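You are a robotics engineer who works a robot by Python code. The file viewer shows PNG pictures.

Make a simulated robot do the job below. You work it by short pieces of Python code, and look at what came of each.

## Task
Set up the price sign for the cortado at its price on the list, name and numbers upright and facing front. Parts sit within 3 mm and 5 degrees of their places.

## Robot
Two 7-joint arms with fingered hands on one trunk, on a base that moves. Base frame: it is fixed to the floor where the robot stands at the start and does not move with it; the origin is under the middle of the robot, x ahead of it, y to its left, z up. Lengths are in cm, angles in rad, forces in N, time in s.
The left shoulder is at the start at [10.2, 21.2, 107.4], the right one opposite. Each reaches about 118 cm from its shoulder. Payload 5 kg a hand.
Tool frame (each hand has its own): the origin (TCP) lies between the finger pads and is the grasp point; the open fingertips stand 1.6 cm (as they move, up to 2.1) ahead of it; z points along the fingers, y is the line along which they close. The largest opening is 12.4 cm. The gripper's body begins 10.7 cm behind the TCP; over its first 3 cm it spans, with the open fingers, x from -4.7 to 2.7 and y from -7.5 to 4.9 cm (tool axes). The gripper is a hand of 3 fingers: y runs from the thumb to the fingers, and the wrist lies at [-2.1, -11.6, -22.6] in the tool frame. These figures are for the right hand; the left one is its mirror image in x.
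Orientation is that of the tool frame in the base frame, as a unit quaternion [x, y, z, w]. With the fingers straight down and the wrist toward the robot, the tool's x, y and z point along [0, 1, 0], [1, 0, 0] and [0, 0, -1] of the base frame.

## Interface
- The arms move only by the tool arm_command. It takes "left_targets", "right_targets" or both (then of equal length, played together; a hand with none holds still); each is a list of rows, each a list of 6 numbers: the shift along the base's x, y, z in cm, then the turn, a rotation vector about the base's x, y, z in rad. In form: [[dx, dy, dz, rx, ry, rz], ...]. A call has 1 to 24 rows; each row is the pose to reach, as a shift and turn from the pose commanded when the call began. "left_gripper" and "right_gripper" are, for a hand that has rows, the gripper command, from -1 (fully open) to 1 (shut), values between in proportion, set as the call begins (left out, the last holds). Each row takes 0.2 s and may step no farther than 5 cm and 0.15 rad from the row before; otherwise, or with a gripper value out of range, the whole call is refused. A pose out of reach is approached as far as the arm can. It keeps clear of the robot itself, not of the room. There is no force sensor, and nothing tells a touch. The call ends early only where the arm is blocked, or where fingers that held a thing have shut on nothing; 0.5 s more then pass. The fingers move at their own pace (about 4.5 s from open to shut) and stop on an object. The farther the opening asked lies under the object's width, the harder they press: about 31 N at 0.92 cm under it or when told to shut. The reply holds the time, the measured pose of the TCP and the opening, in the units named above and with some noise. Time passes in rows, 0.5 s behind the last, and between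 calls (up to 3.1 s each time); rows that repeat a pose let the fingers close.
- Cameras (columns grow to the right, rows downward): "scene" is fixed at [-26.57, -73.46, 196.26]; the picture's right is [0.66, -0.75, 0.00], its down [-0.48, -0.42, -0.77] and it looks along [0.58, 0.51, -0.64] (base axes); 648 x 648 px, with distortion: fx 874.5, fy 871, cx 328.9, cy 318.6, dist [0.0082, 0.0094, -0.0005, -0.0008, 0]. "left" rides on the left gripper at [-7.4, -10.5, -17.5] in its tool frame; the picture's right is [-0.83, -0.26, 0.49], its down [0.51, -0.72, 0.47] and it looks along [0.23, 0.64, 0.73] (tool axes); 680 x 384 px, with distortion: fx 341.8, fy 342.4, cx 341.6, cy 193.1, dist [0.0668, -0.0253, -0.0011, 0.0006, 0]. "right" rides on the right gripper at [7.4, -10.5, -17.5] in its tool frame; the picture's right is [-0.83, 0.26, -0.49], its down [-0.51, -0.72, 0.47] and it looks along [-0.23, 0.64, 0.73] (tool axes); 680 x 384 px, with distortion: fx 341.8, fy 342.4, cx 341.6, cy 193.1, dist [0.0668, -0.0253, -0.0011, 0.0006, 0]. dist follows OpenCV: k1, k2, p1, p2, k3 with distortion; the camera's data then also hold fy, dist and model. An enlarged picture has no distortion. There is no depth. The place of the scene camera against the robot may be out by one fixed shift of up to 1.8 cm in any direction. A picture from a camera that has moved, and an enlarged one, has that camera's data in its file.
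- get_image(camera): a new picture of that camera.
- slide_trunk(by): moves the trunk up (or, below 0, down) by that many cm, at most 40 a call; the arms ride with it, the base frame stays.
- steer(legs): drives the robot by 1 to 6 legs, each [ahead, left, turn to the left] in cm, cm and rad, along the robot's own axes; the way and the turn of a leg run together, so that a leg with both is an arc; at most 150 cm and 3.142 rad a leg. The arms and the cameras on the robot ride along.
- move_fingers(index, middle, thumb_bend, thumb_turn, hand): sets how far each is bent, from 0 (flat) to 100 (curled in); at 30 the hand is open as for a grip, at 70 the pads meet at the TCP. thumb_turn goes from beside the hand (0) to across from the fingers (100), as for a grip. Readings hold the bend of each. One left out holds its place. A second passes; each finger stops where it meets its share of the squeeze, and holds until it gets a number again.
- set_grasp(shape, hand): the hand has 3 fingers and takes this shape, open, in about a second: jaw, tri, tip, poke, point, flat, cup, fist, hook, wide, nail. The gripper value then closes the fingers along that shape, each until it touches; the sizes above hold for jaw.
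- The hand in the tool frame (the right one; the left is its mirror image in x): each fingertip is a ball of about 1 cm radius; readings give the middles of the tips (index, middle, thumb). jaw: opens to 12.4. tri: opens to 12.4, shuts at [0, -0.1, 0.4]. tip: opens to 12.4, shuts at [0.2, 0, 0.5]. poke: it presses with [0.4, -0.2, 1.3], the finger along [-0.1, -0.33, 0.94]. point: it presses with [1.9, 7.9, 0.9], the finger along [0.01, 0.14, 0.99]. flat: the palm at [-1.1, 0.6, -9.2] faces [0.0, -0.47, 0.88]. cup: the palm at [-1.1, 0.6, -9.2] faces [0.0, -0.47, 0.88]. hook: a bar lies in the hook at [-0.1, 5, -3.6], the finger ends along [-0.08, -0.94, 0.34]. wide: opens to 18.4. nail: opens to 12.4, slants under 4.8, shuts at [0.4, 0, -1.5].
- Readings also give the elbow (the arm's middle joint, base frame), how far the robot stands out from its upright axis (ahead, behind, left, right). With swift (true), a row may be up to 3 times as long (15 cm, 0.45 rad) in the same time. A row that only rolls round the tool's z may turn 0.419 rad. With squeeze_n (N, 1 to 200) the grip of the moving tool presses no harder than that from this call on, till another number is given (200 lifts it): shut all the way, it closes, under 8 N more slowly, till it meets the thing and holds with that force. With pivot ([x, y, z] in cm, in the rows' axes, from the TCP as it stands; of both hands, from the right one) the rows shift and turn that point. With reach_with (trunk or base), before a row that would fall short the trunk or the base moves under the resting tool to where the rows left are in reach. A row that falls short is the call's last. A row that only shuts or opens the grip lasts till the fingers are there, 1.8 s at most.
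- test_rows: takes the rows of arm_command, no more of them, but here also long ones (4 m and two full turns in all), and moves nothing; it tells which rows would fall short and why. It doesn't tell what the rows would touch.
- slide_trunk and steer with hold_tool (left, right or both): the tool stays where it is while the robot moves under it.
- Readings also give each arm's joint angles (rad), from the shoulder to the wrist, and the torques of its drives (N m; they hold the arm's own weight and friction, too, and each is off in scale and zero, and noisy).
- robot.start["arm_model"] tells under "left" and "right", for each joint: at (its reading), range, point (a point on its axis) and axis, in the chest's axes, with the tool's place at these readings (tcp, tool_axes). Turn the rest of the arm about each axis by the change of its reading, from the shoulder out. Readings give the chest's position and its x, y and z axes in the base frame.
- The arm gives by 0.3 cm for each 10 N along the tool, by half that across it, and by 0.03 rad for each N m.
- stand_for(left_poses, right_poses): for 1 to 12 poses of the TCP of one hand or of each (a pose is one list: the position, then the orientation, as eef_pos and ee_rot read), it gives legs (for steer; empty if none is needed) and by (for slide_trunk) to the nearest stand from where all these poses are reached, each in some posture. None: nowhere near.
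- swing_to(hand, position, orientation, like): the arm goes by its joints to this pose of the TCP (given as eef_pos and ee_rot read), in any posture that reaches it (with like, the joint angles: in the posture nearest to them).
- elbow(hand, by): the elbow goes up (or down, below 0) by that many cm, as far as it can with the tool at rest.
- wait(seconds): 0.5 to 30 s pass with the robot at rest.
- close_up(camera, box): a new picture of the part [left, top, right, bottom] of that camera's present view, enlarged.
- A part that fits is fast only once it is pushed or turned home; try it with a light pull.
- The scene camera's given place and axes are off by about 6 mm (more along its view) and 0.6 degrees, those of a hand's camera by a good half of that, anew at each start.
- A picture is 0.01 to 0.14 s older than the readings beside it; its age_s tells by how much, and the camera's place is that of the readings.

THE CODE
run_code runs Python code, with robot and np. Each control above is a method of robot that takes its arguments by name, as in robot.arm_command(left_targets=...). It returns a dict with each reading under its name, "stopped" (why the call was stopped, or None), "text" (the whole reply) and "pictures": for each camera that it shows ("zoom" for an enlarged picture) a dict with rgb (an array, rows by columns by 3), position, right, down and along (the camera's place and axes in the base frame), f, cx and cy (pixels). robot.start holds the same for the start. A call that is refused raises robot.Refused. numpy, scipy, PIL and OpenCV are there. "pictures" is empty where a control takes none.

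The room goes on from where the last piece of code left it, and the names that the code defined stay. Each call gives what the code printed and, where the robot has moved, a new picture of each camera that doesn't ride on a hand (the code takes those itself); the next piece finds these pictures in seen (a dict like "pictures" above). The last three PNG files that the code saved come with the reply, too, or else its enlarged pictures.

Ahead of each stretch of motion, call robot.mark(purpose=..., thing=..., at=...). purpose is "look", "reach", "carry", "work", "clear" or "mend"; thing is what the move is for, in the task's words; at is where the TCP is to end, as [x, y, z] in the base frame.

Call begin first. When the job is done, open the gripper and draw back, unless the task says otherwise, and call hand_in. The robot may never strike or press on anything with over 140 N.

Request:
begin()

```text
The code runs in /workdir/runs/start0.
time_s: 0.0
left_eef_pos: [58.61, 13.18, 118.69]
left_ee_rot: [0.708, 0.707, -0.002, 0.001]
left_gripper_width: 12.35
left_shape: jaw
left_bend: [30.0, 30.0, 30.0, 97.0]
left_fingertips: [[-0.89, 7.1, 0.4], [1.63, 7.13, 0.49], [-0.04, -7.15, 0.2]]
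left_joint angles: [2.416, 0.77, -0.923, 2.143, -1.67, 2.011, -1.89]
left_joint torques: [32.72, -3.3, 11.47, -2.32, -0.9, 0.06, -0.06]
left_elbow: [45.15, 52.14, 117.05]
right_eef_pos: [61.21, -56.43, 123.37]
right_ee_rot: [0.707, 0.707, 0.001, 0.001]
right_gripper_width: 12.38
right_shape: jaw
right_bend: [30.0, 30.0, 30.0, 97.0]
right_fingertips: [[0.92, 7.12, 0.47], [-1.57, 7.18, 0.52], [0.0, -7.19, 0.18]]
right_joint angles: [0.784, 1.925, 0.375, 1.686, 1.866, -1.388, 0.241]
right_joint torques: [16.6, 32.41, 13.02, -6.34, -1.02, 1.15, 0.32]
right_elbow: [10.85, -65.67, 125.56]
trunk travel left (down, up): [-26.3, 30.1]
robot x, y, heading: [-0.27, -0.25, -0.003]
stands out: [70.8, 29.9, 61.6, 73.9]
chest position: [8.55, -0.07, 108.56]
chest axes: [[0.8011, 0.0, -0.5985], [0.0, 1.0, 0.0], [0.5985, 0.0, 0.8011]]
at 0 s; pictures: scene
```

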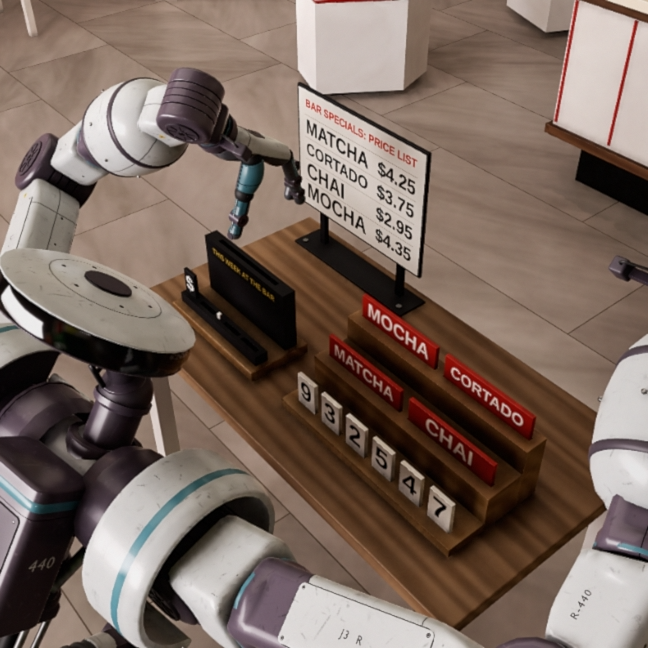

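```python
from PIL import Image
import cv2
print(robot.start.keys())
print(robot.start['arm_model'])
def sv(p,n): Image.fromarray(p['rgb']).save(n)
z1=robot.close_up(camera='scene',box=[160,215,330,385])['pictures']['zoom']; sv(z1,'z1.png')
z2=robot.close_up(camera='scene',box=[270,280,560,570])['pictures']['zoom']; sv(z2,'z2.png')
z3=robot.close_up(camera='scene',box=[270,75,480,285])['pictures']['zoom']; sv(z3,'z3.png')
print({k:v for k,v in z1.items() if k!='rgb'}, z1['rgb'].shape)
print({k:v for k,v in robot.start['pictures']['scene'].items() if k!='rgb'})
```

```text
dict_keys(['stopped', 'text', 'time_s', 'left_eef_pos', 'left_ee_rot', 'left_gripper_width', 'left_shape', 'left_bend', 'left_fingertips', 'left_joint angles', 'left_joint torques', 'left_elbow', 'right_eef_pos', 'right_ee_rot', 'right_gripper_width', 'right_shape', 'right_bend', 'right_fingertips', 'right_joint angles', 'right_joint torques', 'right_elbow', 'trunk travel left (down, up)', 'robot x, y, heading', 'stands out', 'chest position', 'chest axes', 'pictures', 'arm_model'])
{'left': {'at': [2.41588, 0.76917, -0.92345, 2.14396, -1.6708, 2.00992, -1.89054], 'range': [[-1.15192, 2.96706], [-0.40143, 2.56563], [-2.56563, 2.56563], [0.03491, 2.51327], [-2.86234, 2.86234], [-2.00713, 2.00713], [-3.00197, 3.00197]], 'point': [[2.0, 12.79, 0.0], [2.0, 21.17, 0.0], [8.84, 31.15, 7.71], [24.51, 52.39, 28.64], [21.15, 41.23, 37.41], [11.29, 15.45, 49.22], [16.57, 15.45, 47.68]], 'axis': [[0.0, -1.0, 0.0], [-0.7481, 0.0, 0.6636], [-0.4768, -0.6955, -0.5375], [0.8751, -0.4333, -0.2155], [0.3284, 0.8587, -0.3934], [0.2665, 0.3154, 0.9108], [-0.9598, 0.0005, 0.2807]], 'slides': [False, False, False, False, False, False, False], 'tcp': [34.05, 13.3, 38.07], 'tool_axes': [[0.0001, 1.0, -0.0012], [0.8018, 0.0006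, 0.5976], [0.5976, -0.0011, -0.8018]]}, 'right': {'at': [0.78348, 1.92527, 0.37594, 1.68581, 1.86506, -1.38823, 0.24033], 'range': [[-1.15192, 2.96706], [-0.40143, 2.56563], [-2.56563, 2.56563], [0.03491, 2.51327], [-2.86234, 2.86234], [-2.00713, 2.00713], [-3.00197, 3.00197]], 'point': [[2.0, -12.8, 0.0], [2.0, -21.17, 0.0], [-1.52, -34.63, 3.53], [-8.23, -65.58, 15.0], [-2.7, -65.56, 28.49], [10.55, -58.53, 54.5], [15.83, -58.53, 52.96]], 'axis': [[0.0, -1.0, 0.0], [-0.7084, 0.0, -0.7058], [-0.245, -0.9378, 0.2459], [-0.8758, 0.3229, 0.3588], [0.4412, 0.2342, 0.8663], [0.0667, -0.9712, 0.2286], [0.9601, 0.0001, -0.2796]], 'slides': [False, False, False, False, False, False, False], 'tcp': [33.33, -56.39, 43.37], 'tool_axes': [[-0.0001, 1.0, -0.0001], [0.8011, 0.0002, 0.5985], [0.5985, 0.0, -0.8011]]}}
{'position': array([-26.57, -73.46, 196.26]), 'right': array([ 0.6647, -0.7471,  0.    ]), 'down': array([-0.4765, -0.4239, -0.7702]), 'along': array([ 0.5754,  0.5119, -0.6378]), 'f': 3320.2, 'cx': 642.1, 'cy': 394.6, 'age_s': 0.039} (648, 648, 3)
{'position': array([-26.57, -73.46, 196.26]), 'right': array([ 0.6647, -0.7471,  0.    ]), 'down': array([-0.4765, -0.4239, -0.7702]), 'along': array([ 0.5754,  0.5119, -0.6378]), 'f': 874.5, 'cx': 328.9, 'cy': 318.6, 'fy': 871.0, 'dist': array([ 0.0082,  0.0094, -0.0005, -0.0008,  0.    ]), 'model': 'radial', 'age_s': 0.039}
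at 0 s; pictures: z1.png, z2.png, z3.png
```

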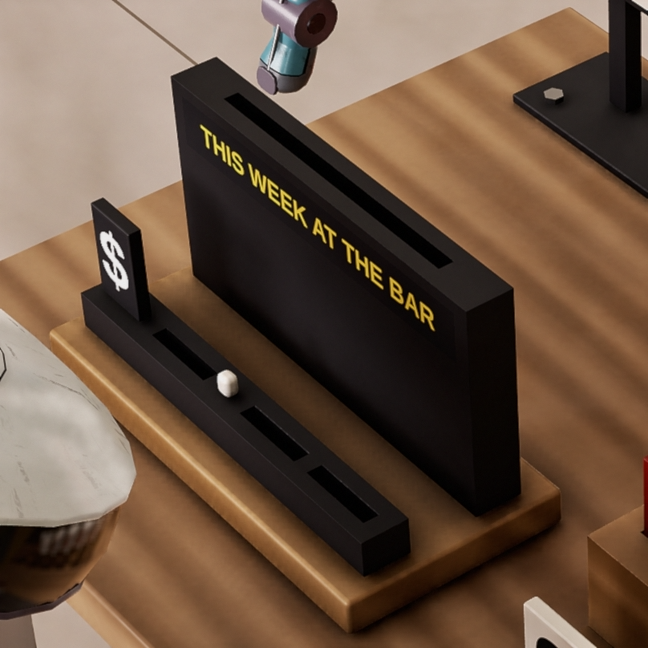

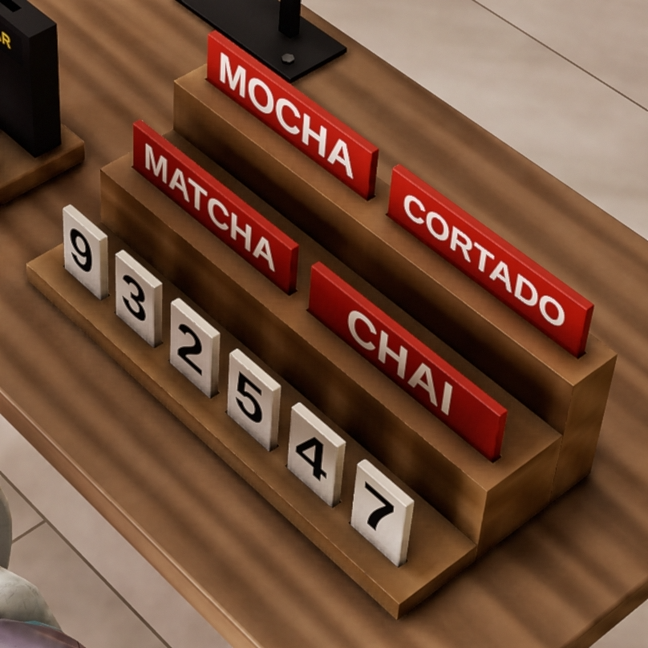

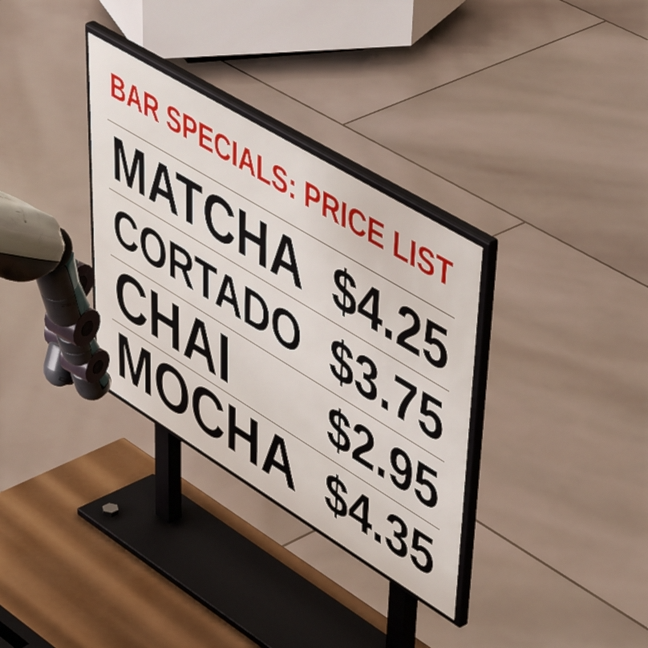

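```python
L0=robot.get_image(camera='left'); R0=robot.get_image(camera='right'); S0=robot.get_image(camera='scene')
print(L0['text'])
pl=L0['pictures']['left']; pr=R0['pictures']['right']; ps=S0['pictures']['scene']
def sv2(p,n,s=2): Image.fromarray(p['rgb']).resize((p['rgb'].shape[1]*s,p['rgb'].shape[0]*s),Image.LANCZOS).save(n)
sv2(pl,'l.png'); sv2(pr,'r.png'); sv2(ps,'s.png')
print({k:v for k,v in pl.items() if k!='rgb'});print({k:v for k,v in pr.items() if k!='rgb'})
```

```text
taken
{'position': array([ 48.18,   5.96, 136.16]), 'right': array([-0.2619, -0.8309, -0.4909]), 'down': array([-0.7226,  0.506 , -0.4711]), 'along': array([ 0.6398,  0.2314, -0.7329]), 'f': 341.8, 'cx': 341.6, 'cy': 193.1, 'fy': 342.4, 'dist': array([ 0.0668, -0.0253, -0.0011,  0.0006,  0.    ]), 'model': 'radial', 'age_s': 0.031}
{'position': array([ 50.66, -49.03, 140.81]), 'right': array([ 0.2626, -0.8298,  0.4926]), 'down': array([-0.722 , -0.5075, -0.4701]), 'along': array([ 0.6401, -0.2323, -0.7324]), 'f': 341.8, 'cx': 341.6, 'cy': 193.1, 'fy': 342.4, 'dist': array([ 0.0668, -0.0253, -0.0011,  0.0006,  0.    ]), 'model': 'radial', 'age_s': 0.043}
at 0 s; pictures: l.png, r.png, s.png
```

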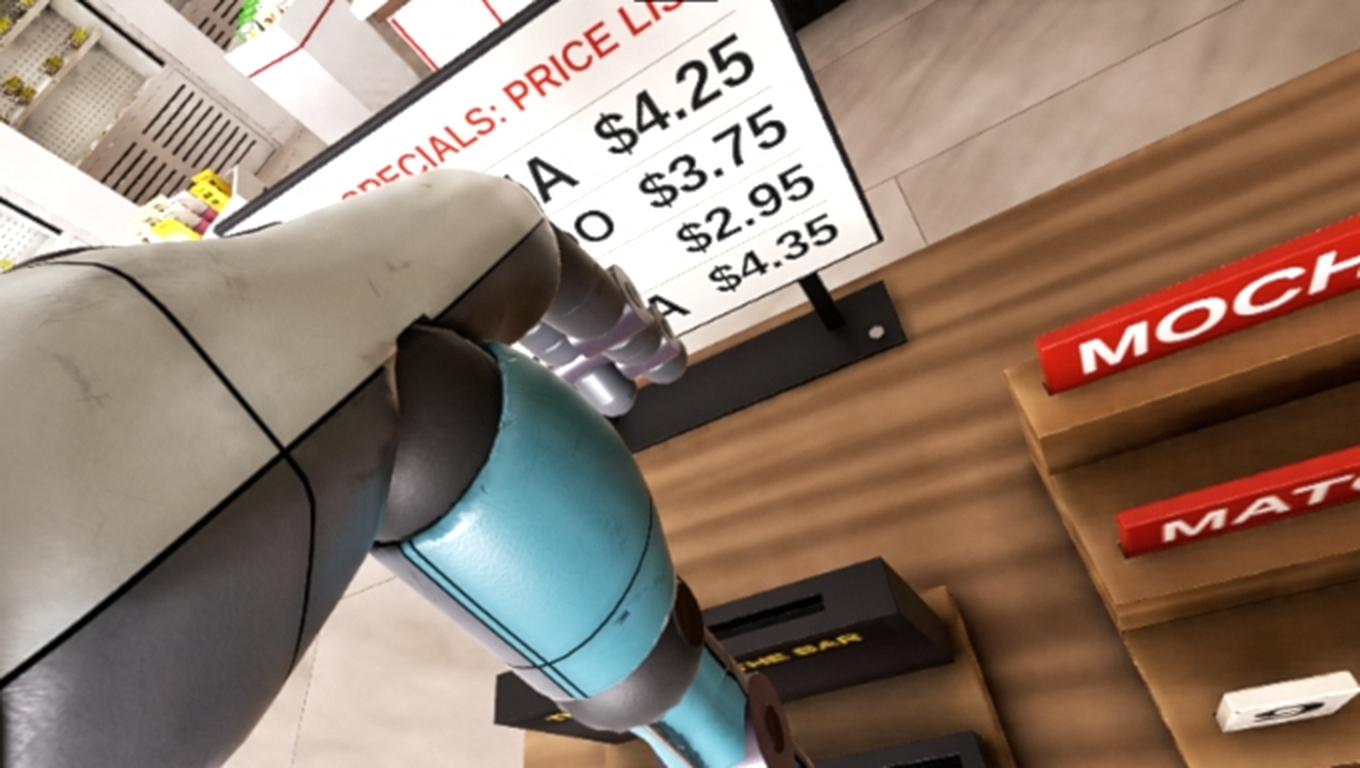

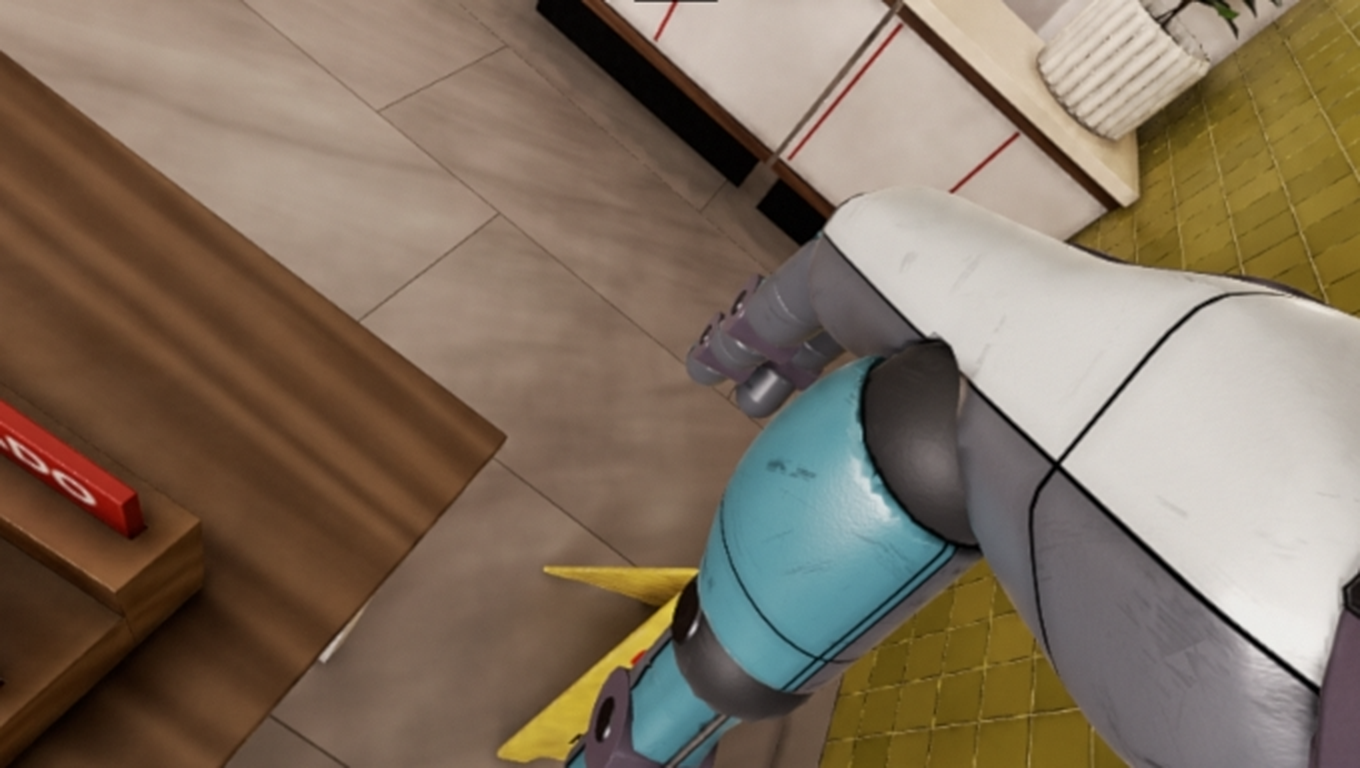

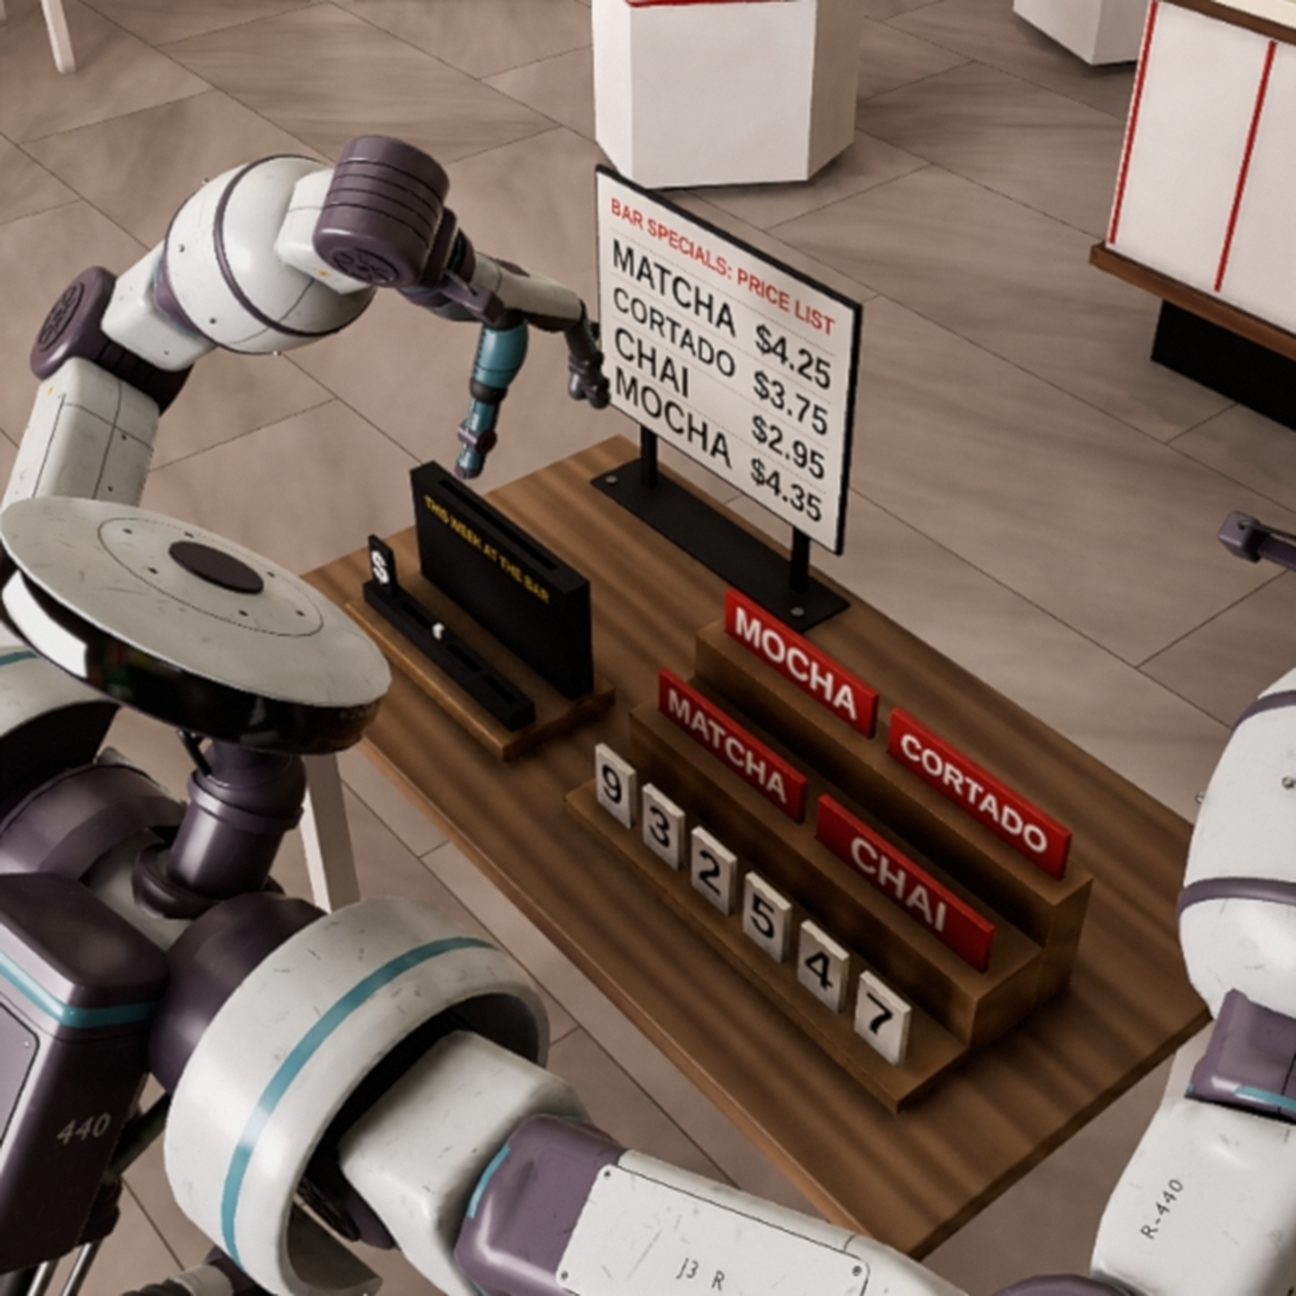

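```python
from scipy.spatial.transform import Rotation as Rot
from scipy.optimize import least_squares
def ray(p,u,v):
    fy=p.get('fy',p['f'])
    if 'dist' in p and p['dist'] is not None:
        K=np.array([[p['f'],0,p['cx']],[0,fy,p['cy']],[0,0,1.]])
        x,y=cv2.undistortPoints(np.array([[[u,v]]],float),K,np.array(p['dist'],float))[0,0]
    else:
        x,y=(u-p['cx'])/p['f'],(v-p['cy'])/fy
    d=np.array(p['along'])+x*np.array(p['right'])+y*np.array(p['down'])
    return np.array(p['position'],float),d/np.linalg.norm(d)
def proj(p,P):
    P=np.atleast_2d(np.array(P,float))-p['position']
    X=P@np.array([p['right'],p['down'],p['along']]).T
    x=X[:,0]/X[:,2];y=X[:,1]/X[:,2]
    if 'dist' in p and p['dist'] is not None:
        k1,k2,p1,p2,k3=p['dist'];r2=x*x+y*y;c=1+k1*r2+k2*r2*r2+k3*r2**3
        x,y=x*c+2*p1*x*y+p2*(r2+2*x*x),y*c+p1*(r2+2*y*y)+2*p2*x*y
    return np.stack([p['cx']+p['f']*x,p['cy']+p.get('fy',p['f'])*y],1).squeeze()
def tri(*obs):
    A=np.zeros((3,3));b=np.zeros(3);rs=[ray(*o) for o in obs]
    for o,d in rs:
        M=np.eye(3)-np.outer(d,d);A+=M;b+=M@o
    P=np.linalg.solve(A,b)
    return P.round(2),[round(float(np.linalg.norm(np.cross(P-o,d))),2) for o,d in rs]
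def onz(p,u,v,z):
    o,d=ray(p,u,v);return o+d*(z-o[2])/d[2]
Z={}
def zoom(name,cam,box,s=1):
    r=robot.close_up(camera=cam,box=[int(b) for b in box]); p=r['pictures']['zoom']; p['cam']=cam; Z[name]=p
    sv2(p,name+'.png',s); return p
a=zoom('la','left',[330,260,520,384]); b=zoom('lb','left',[480,150,680,384]); c=zoom('ra','right',[0,180,280,384])
for p in (a,b,c): print(p['rgb'].shape,p['f'],p['cx'],p['cy'])
```

```text
(385, 680, 3) 1080.1 81.4 -207.9
(385, 680, 3) 575.4 117.9 71.3
(385, 680, 3) 656.6 641.2 25.0
at 0 s; pictures: la.png, lb.png, ra.png
```

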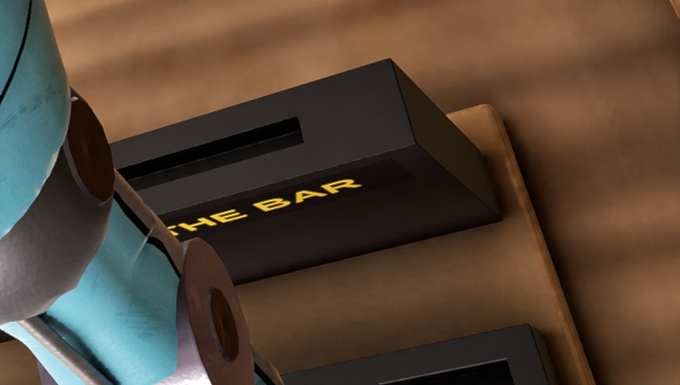

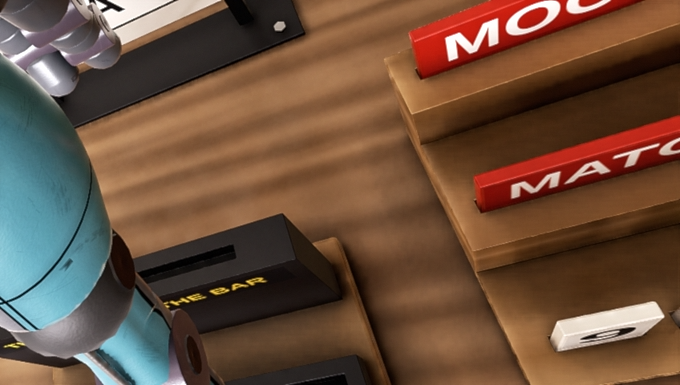

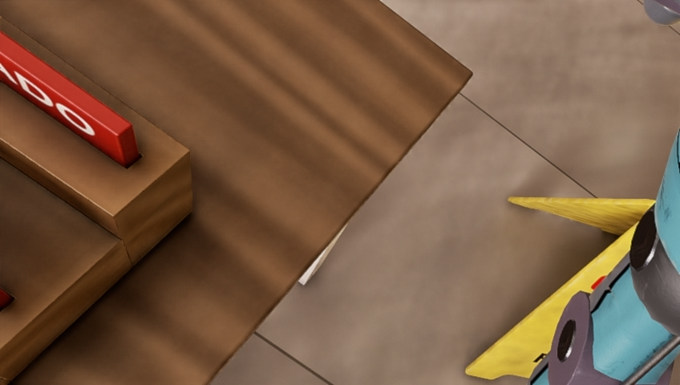

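```python
def show(p,name,s=2,g=1.0,pts=None,lines=None,crop=None):
    im=p['rgb'].astype(float)/255
    im=(im**g*255).astype(np.uint8)
    x0=y0=0
    if crop is not None:
        x0,y0,x1,y1=crop; im=im[y0:y1,x0:x1]
    im=cv2.resize(im,None,fx=s,fy=s,interpolation=cv2.INTER_CUBIC)
    f=lambda q:(int(round(((q[0]-x0+0.5)*s-0.5)*16)),int(round(((q[1]-y0+0.5)*s-0.5)*16)))
    if pts is not None:
        for P in pts:
            q=proj(p,P); cv2.circle(im,f(q),40,(0,255,0),1,cv2.LINE_AA,4)
    if lines is not None:
        for A,B in lines:
            cv2.line(im,f(proj(p,A)),f(proj(p,B)),(0,255,0),1,cv2.LINE_AA,4)
    Image.fromarray(im).save(name+'.png')
def zoom(name,cam,box,s=2,g=1.0):
    r=robot.close_up(camera=cam,box=[int(b) for b in box]); p=r['pictures']['zoom']; p['cam']=cam; Z[name]=p
    if s: show(p,name,s,g)
    return p
zoom('s1','scene',[196,220,304,328],2,0.55)
zoom('s2','scene',[170,262,278,370],2,0.55)
zoom('s3','scene',[210,285,318,393],2,0.55);
```

```text
at 0 s; pictures: s1.png, s2.png, s3.png
```

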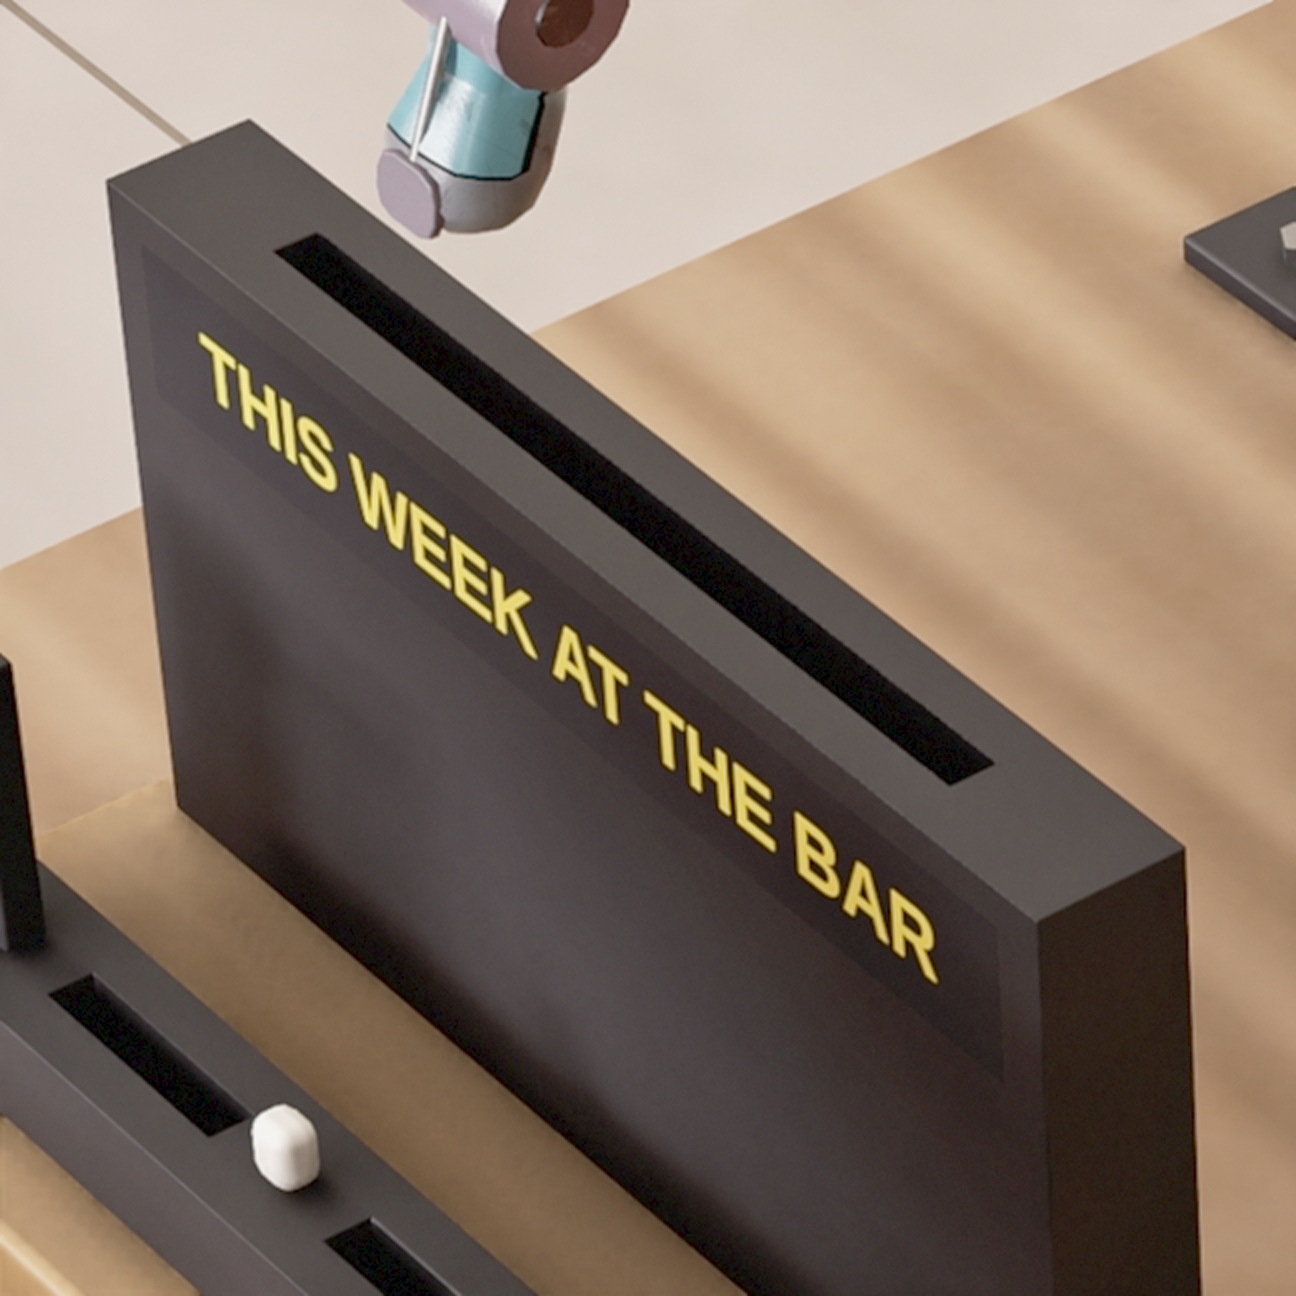

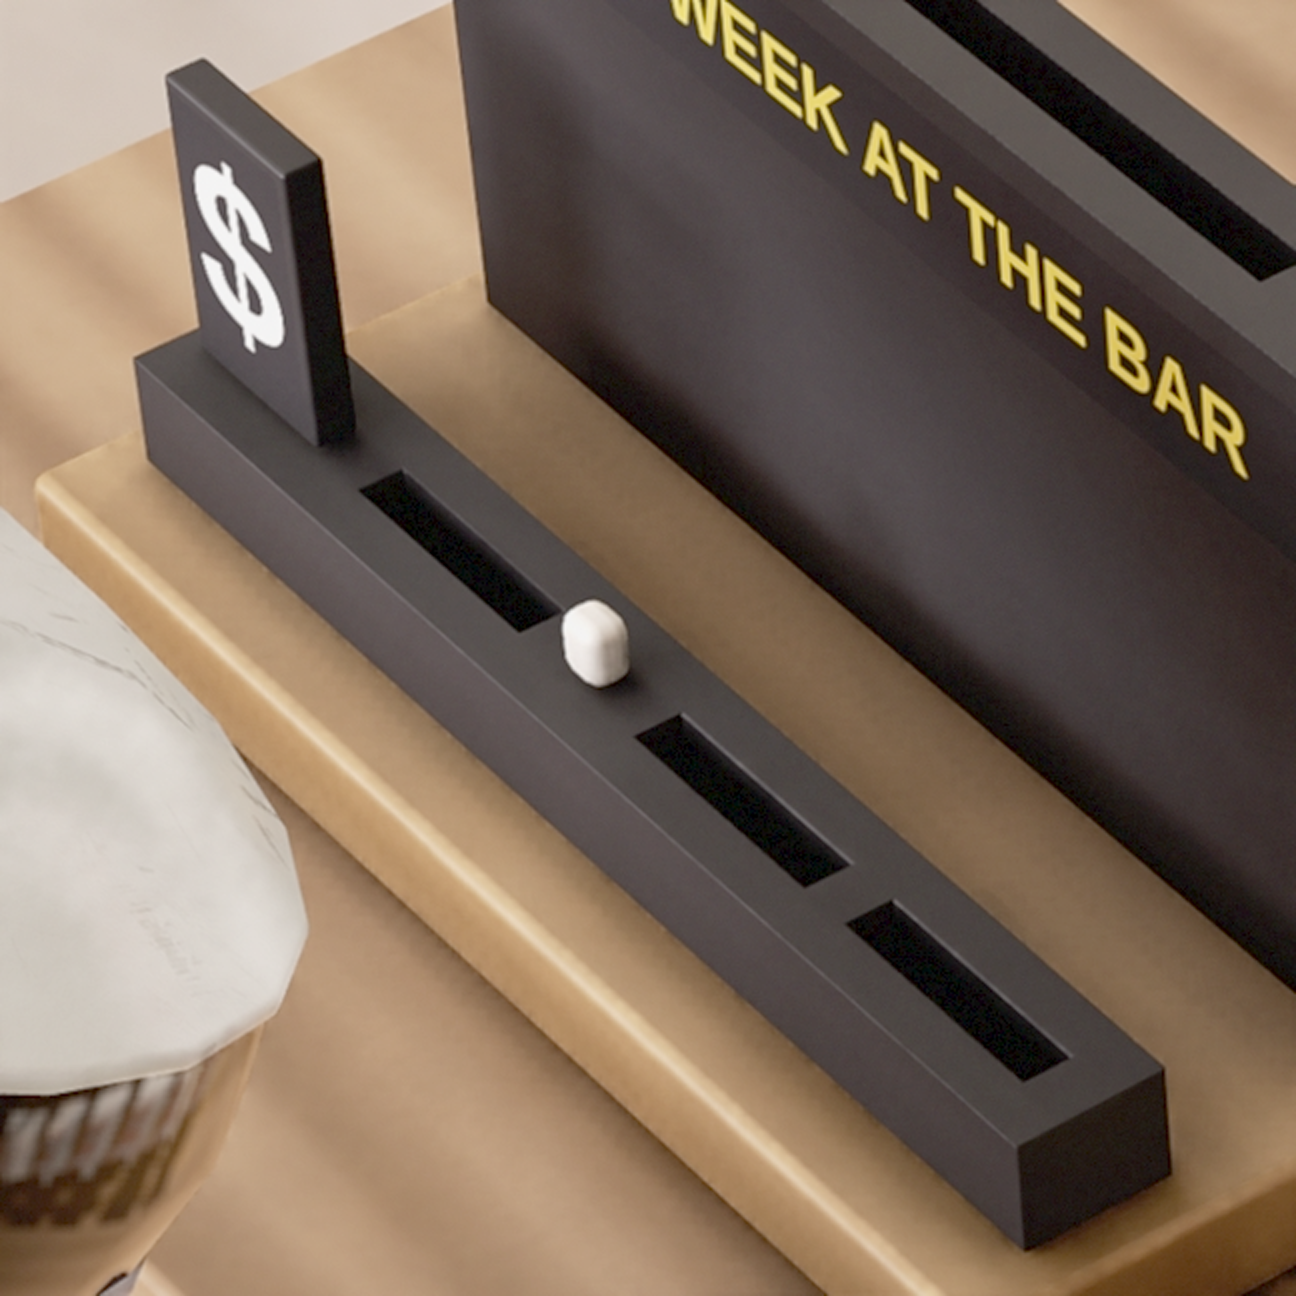

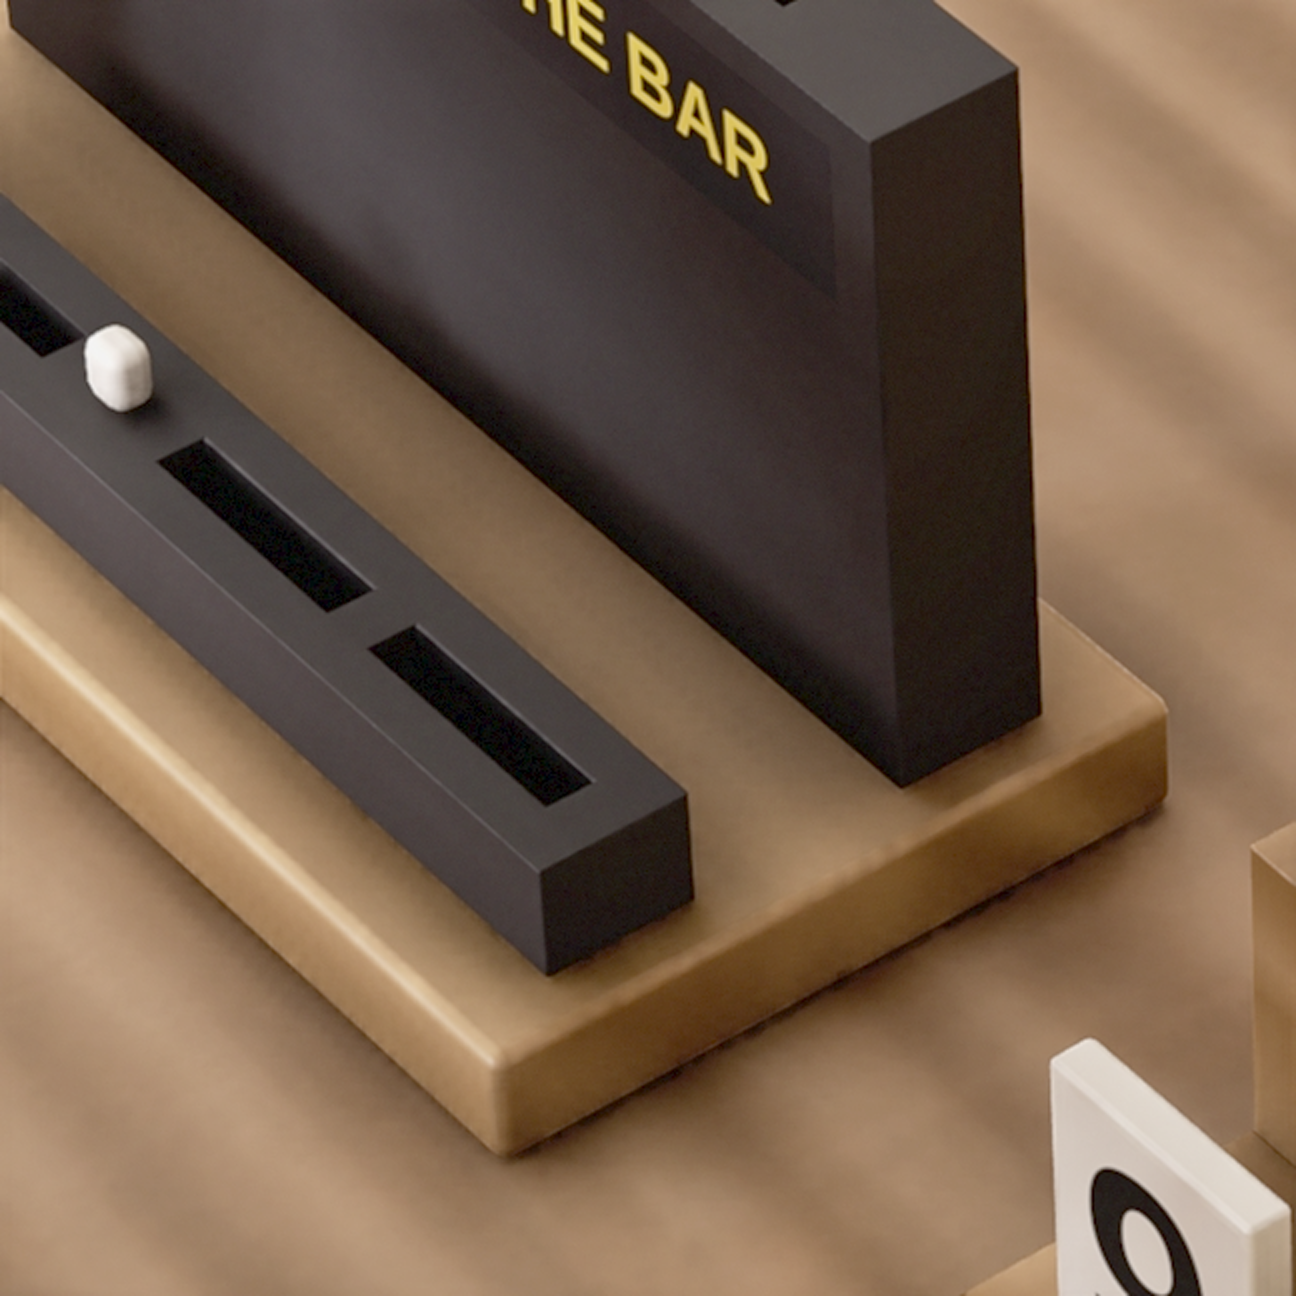

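```python
zoom('s4','scene',[276,350,384,458],2,0.75)
zoom('s5','scene',[362,428,470,536],2,0.75)
zoom('s6','scene',[440,348,548,456],2,0.75);
```

```text
at 0 s; pictures: s4.png, s5.png, s6.png
```

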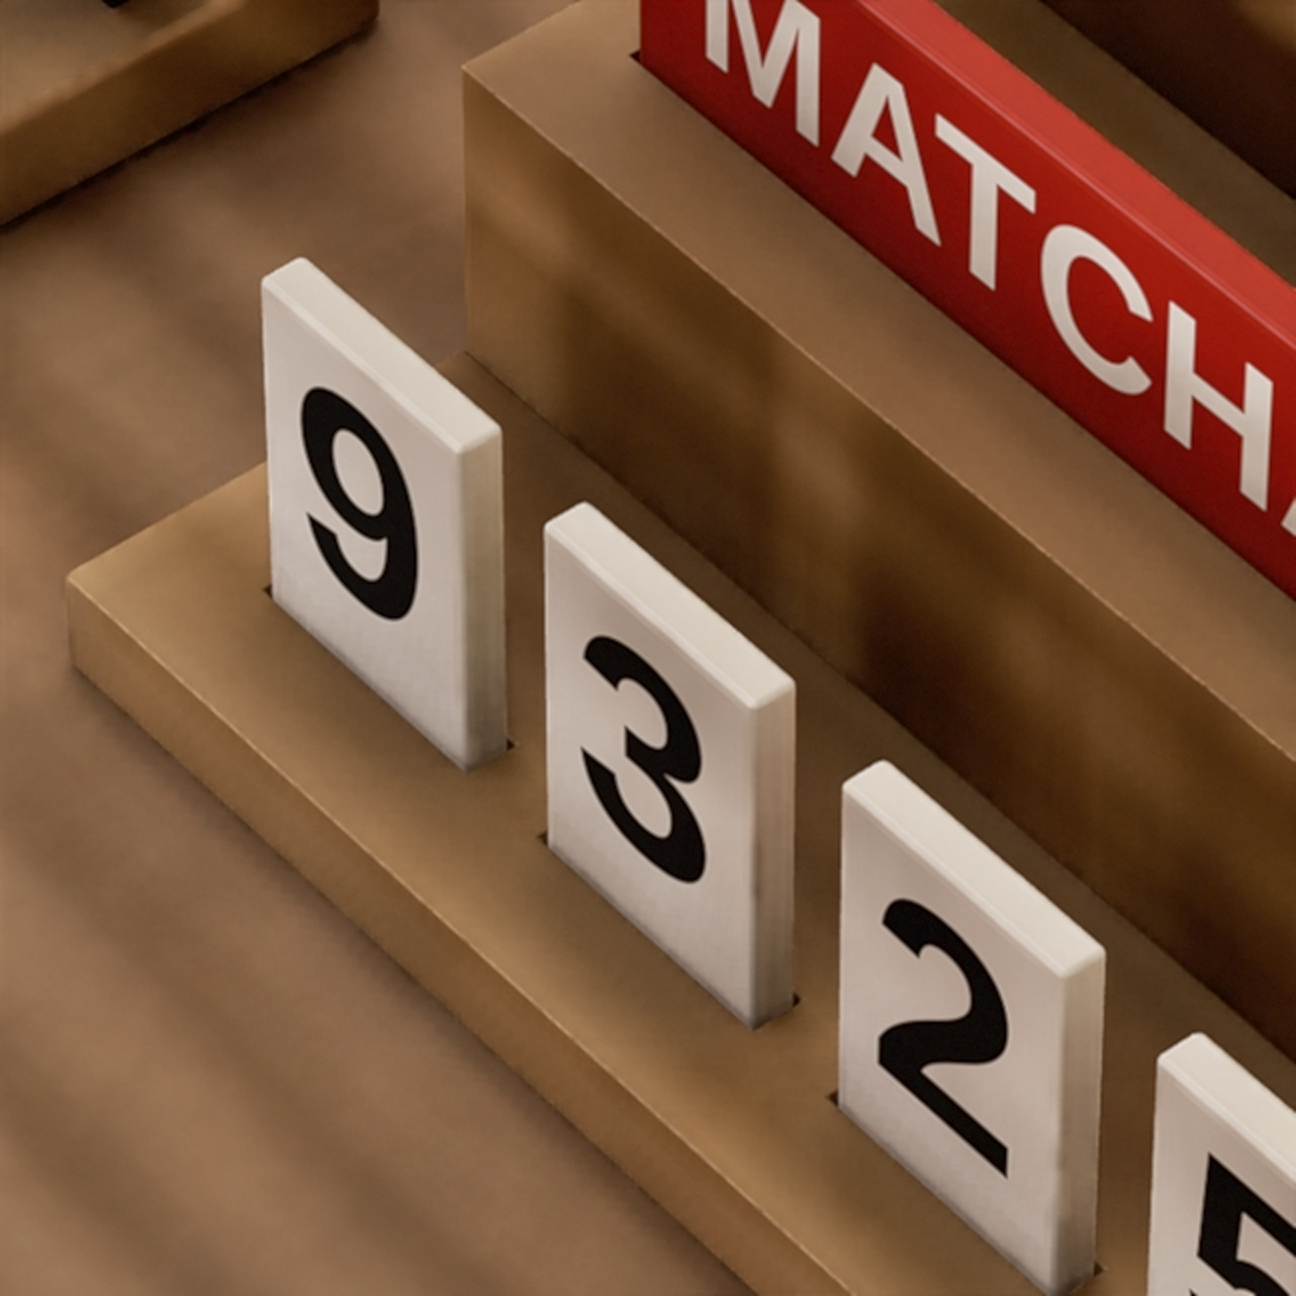

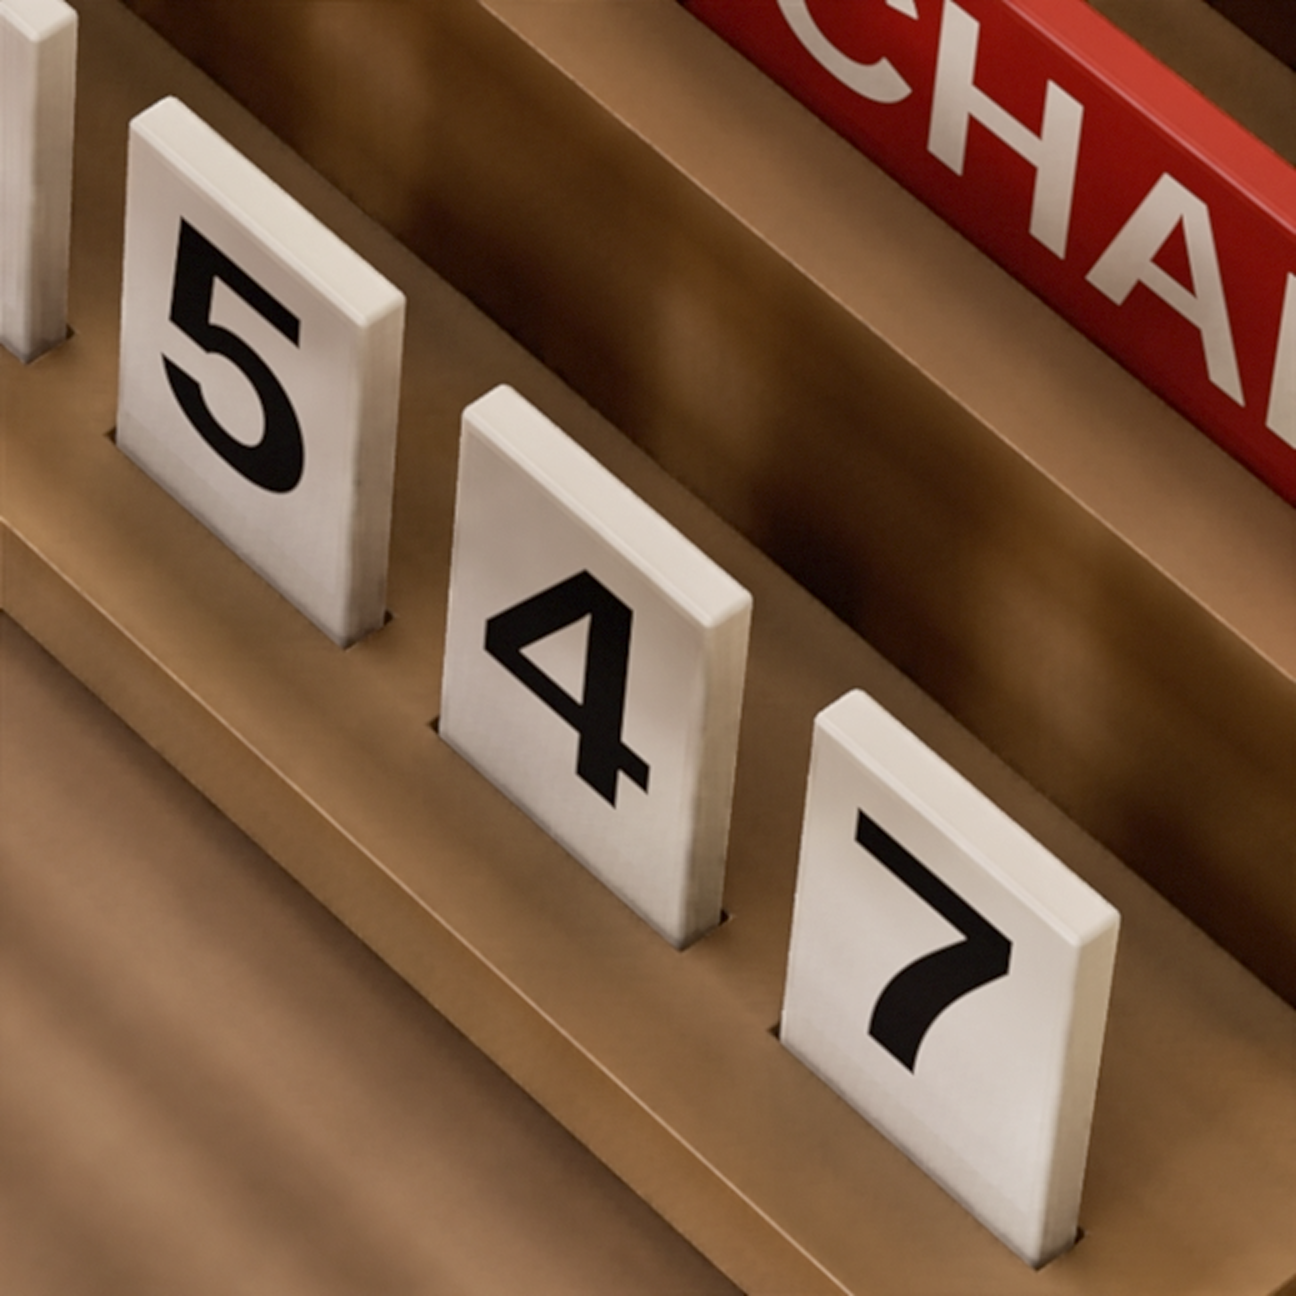

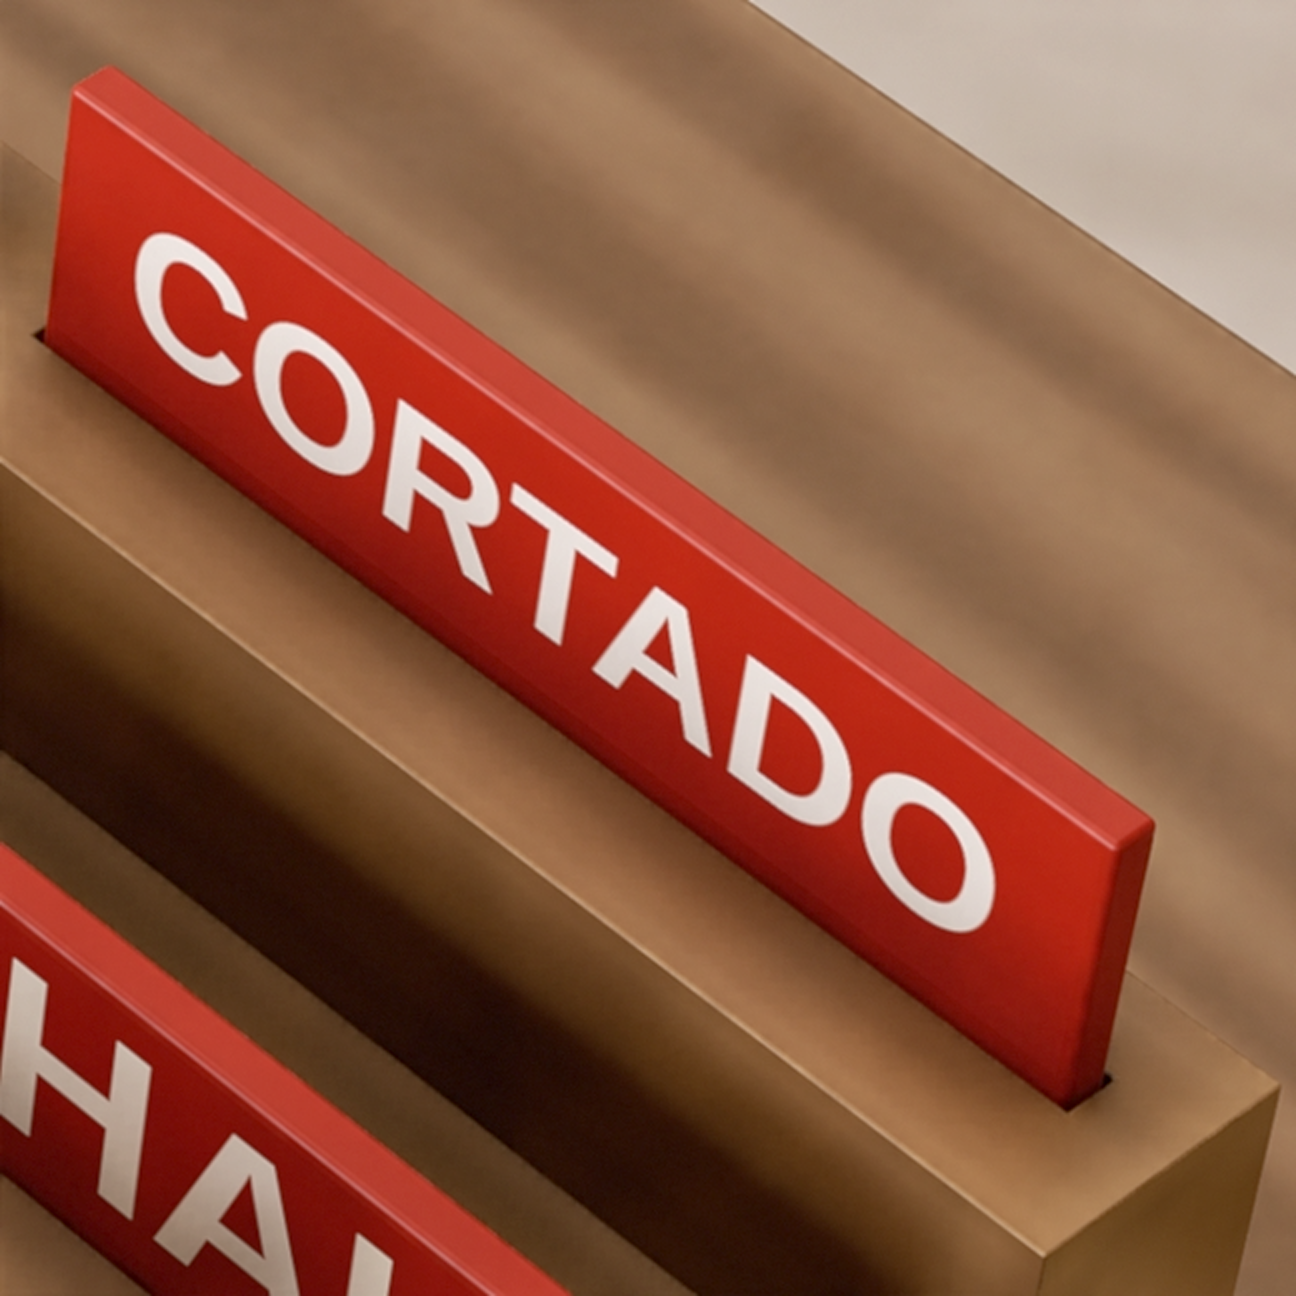

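```python
zoom('l1','left',[340,270,520,384],2,0.6)
zoom('l2','left',[540,250,680,384],2,0.8)
zoom('r1','right',[0,200,180,350],2,0.7);
```

```text
at 0 s; pictures: l1.png, l2.png, r1.png
```

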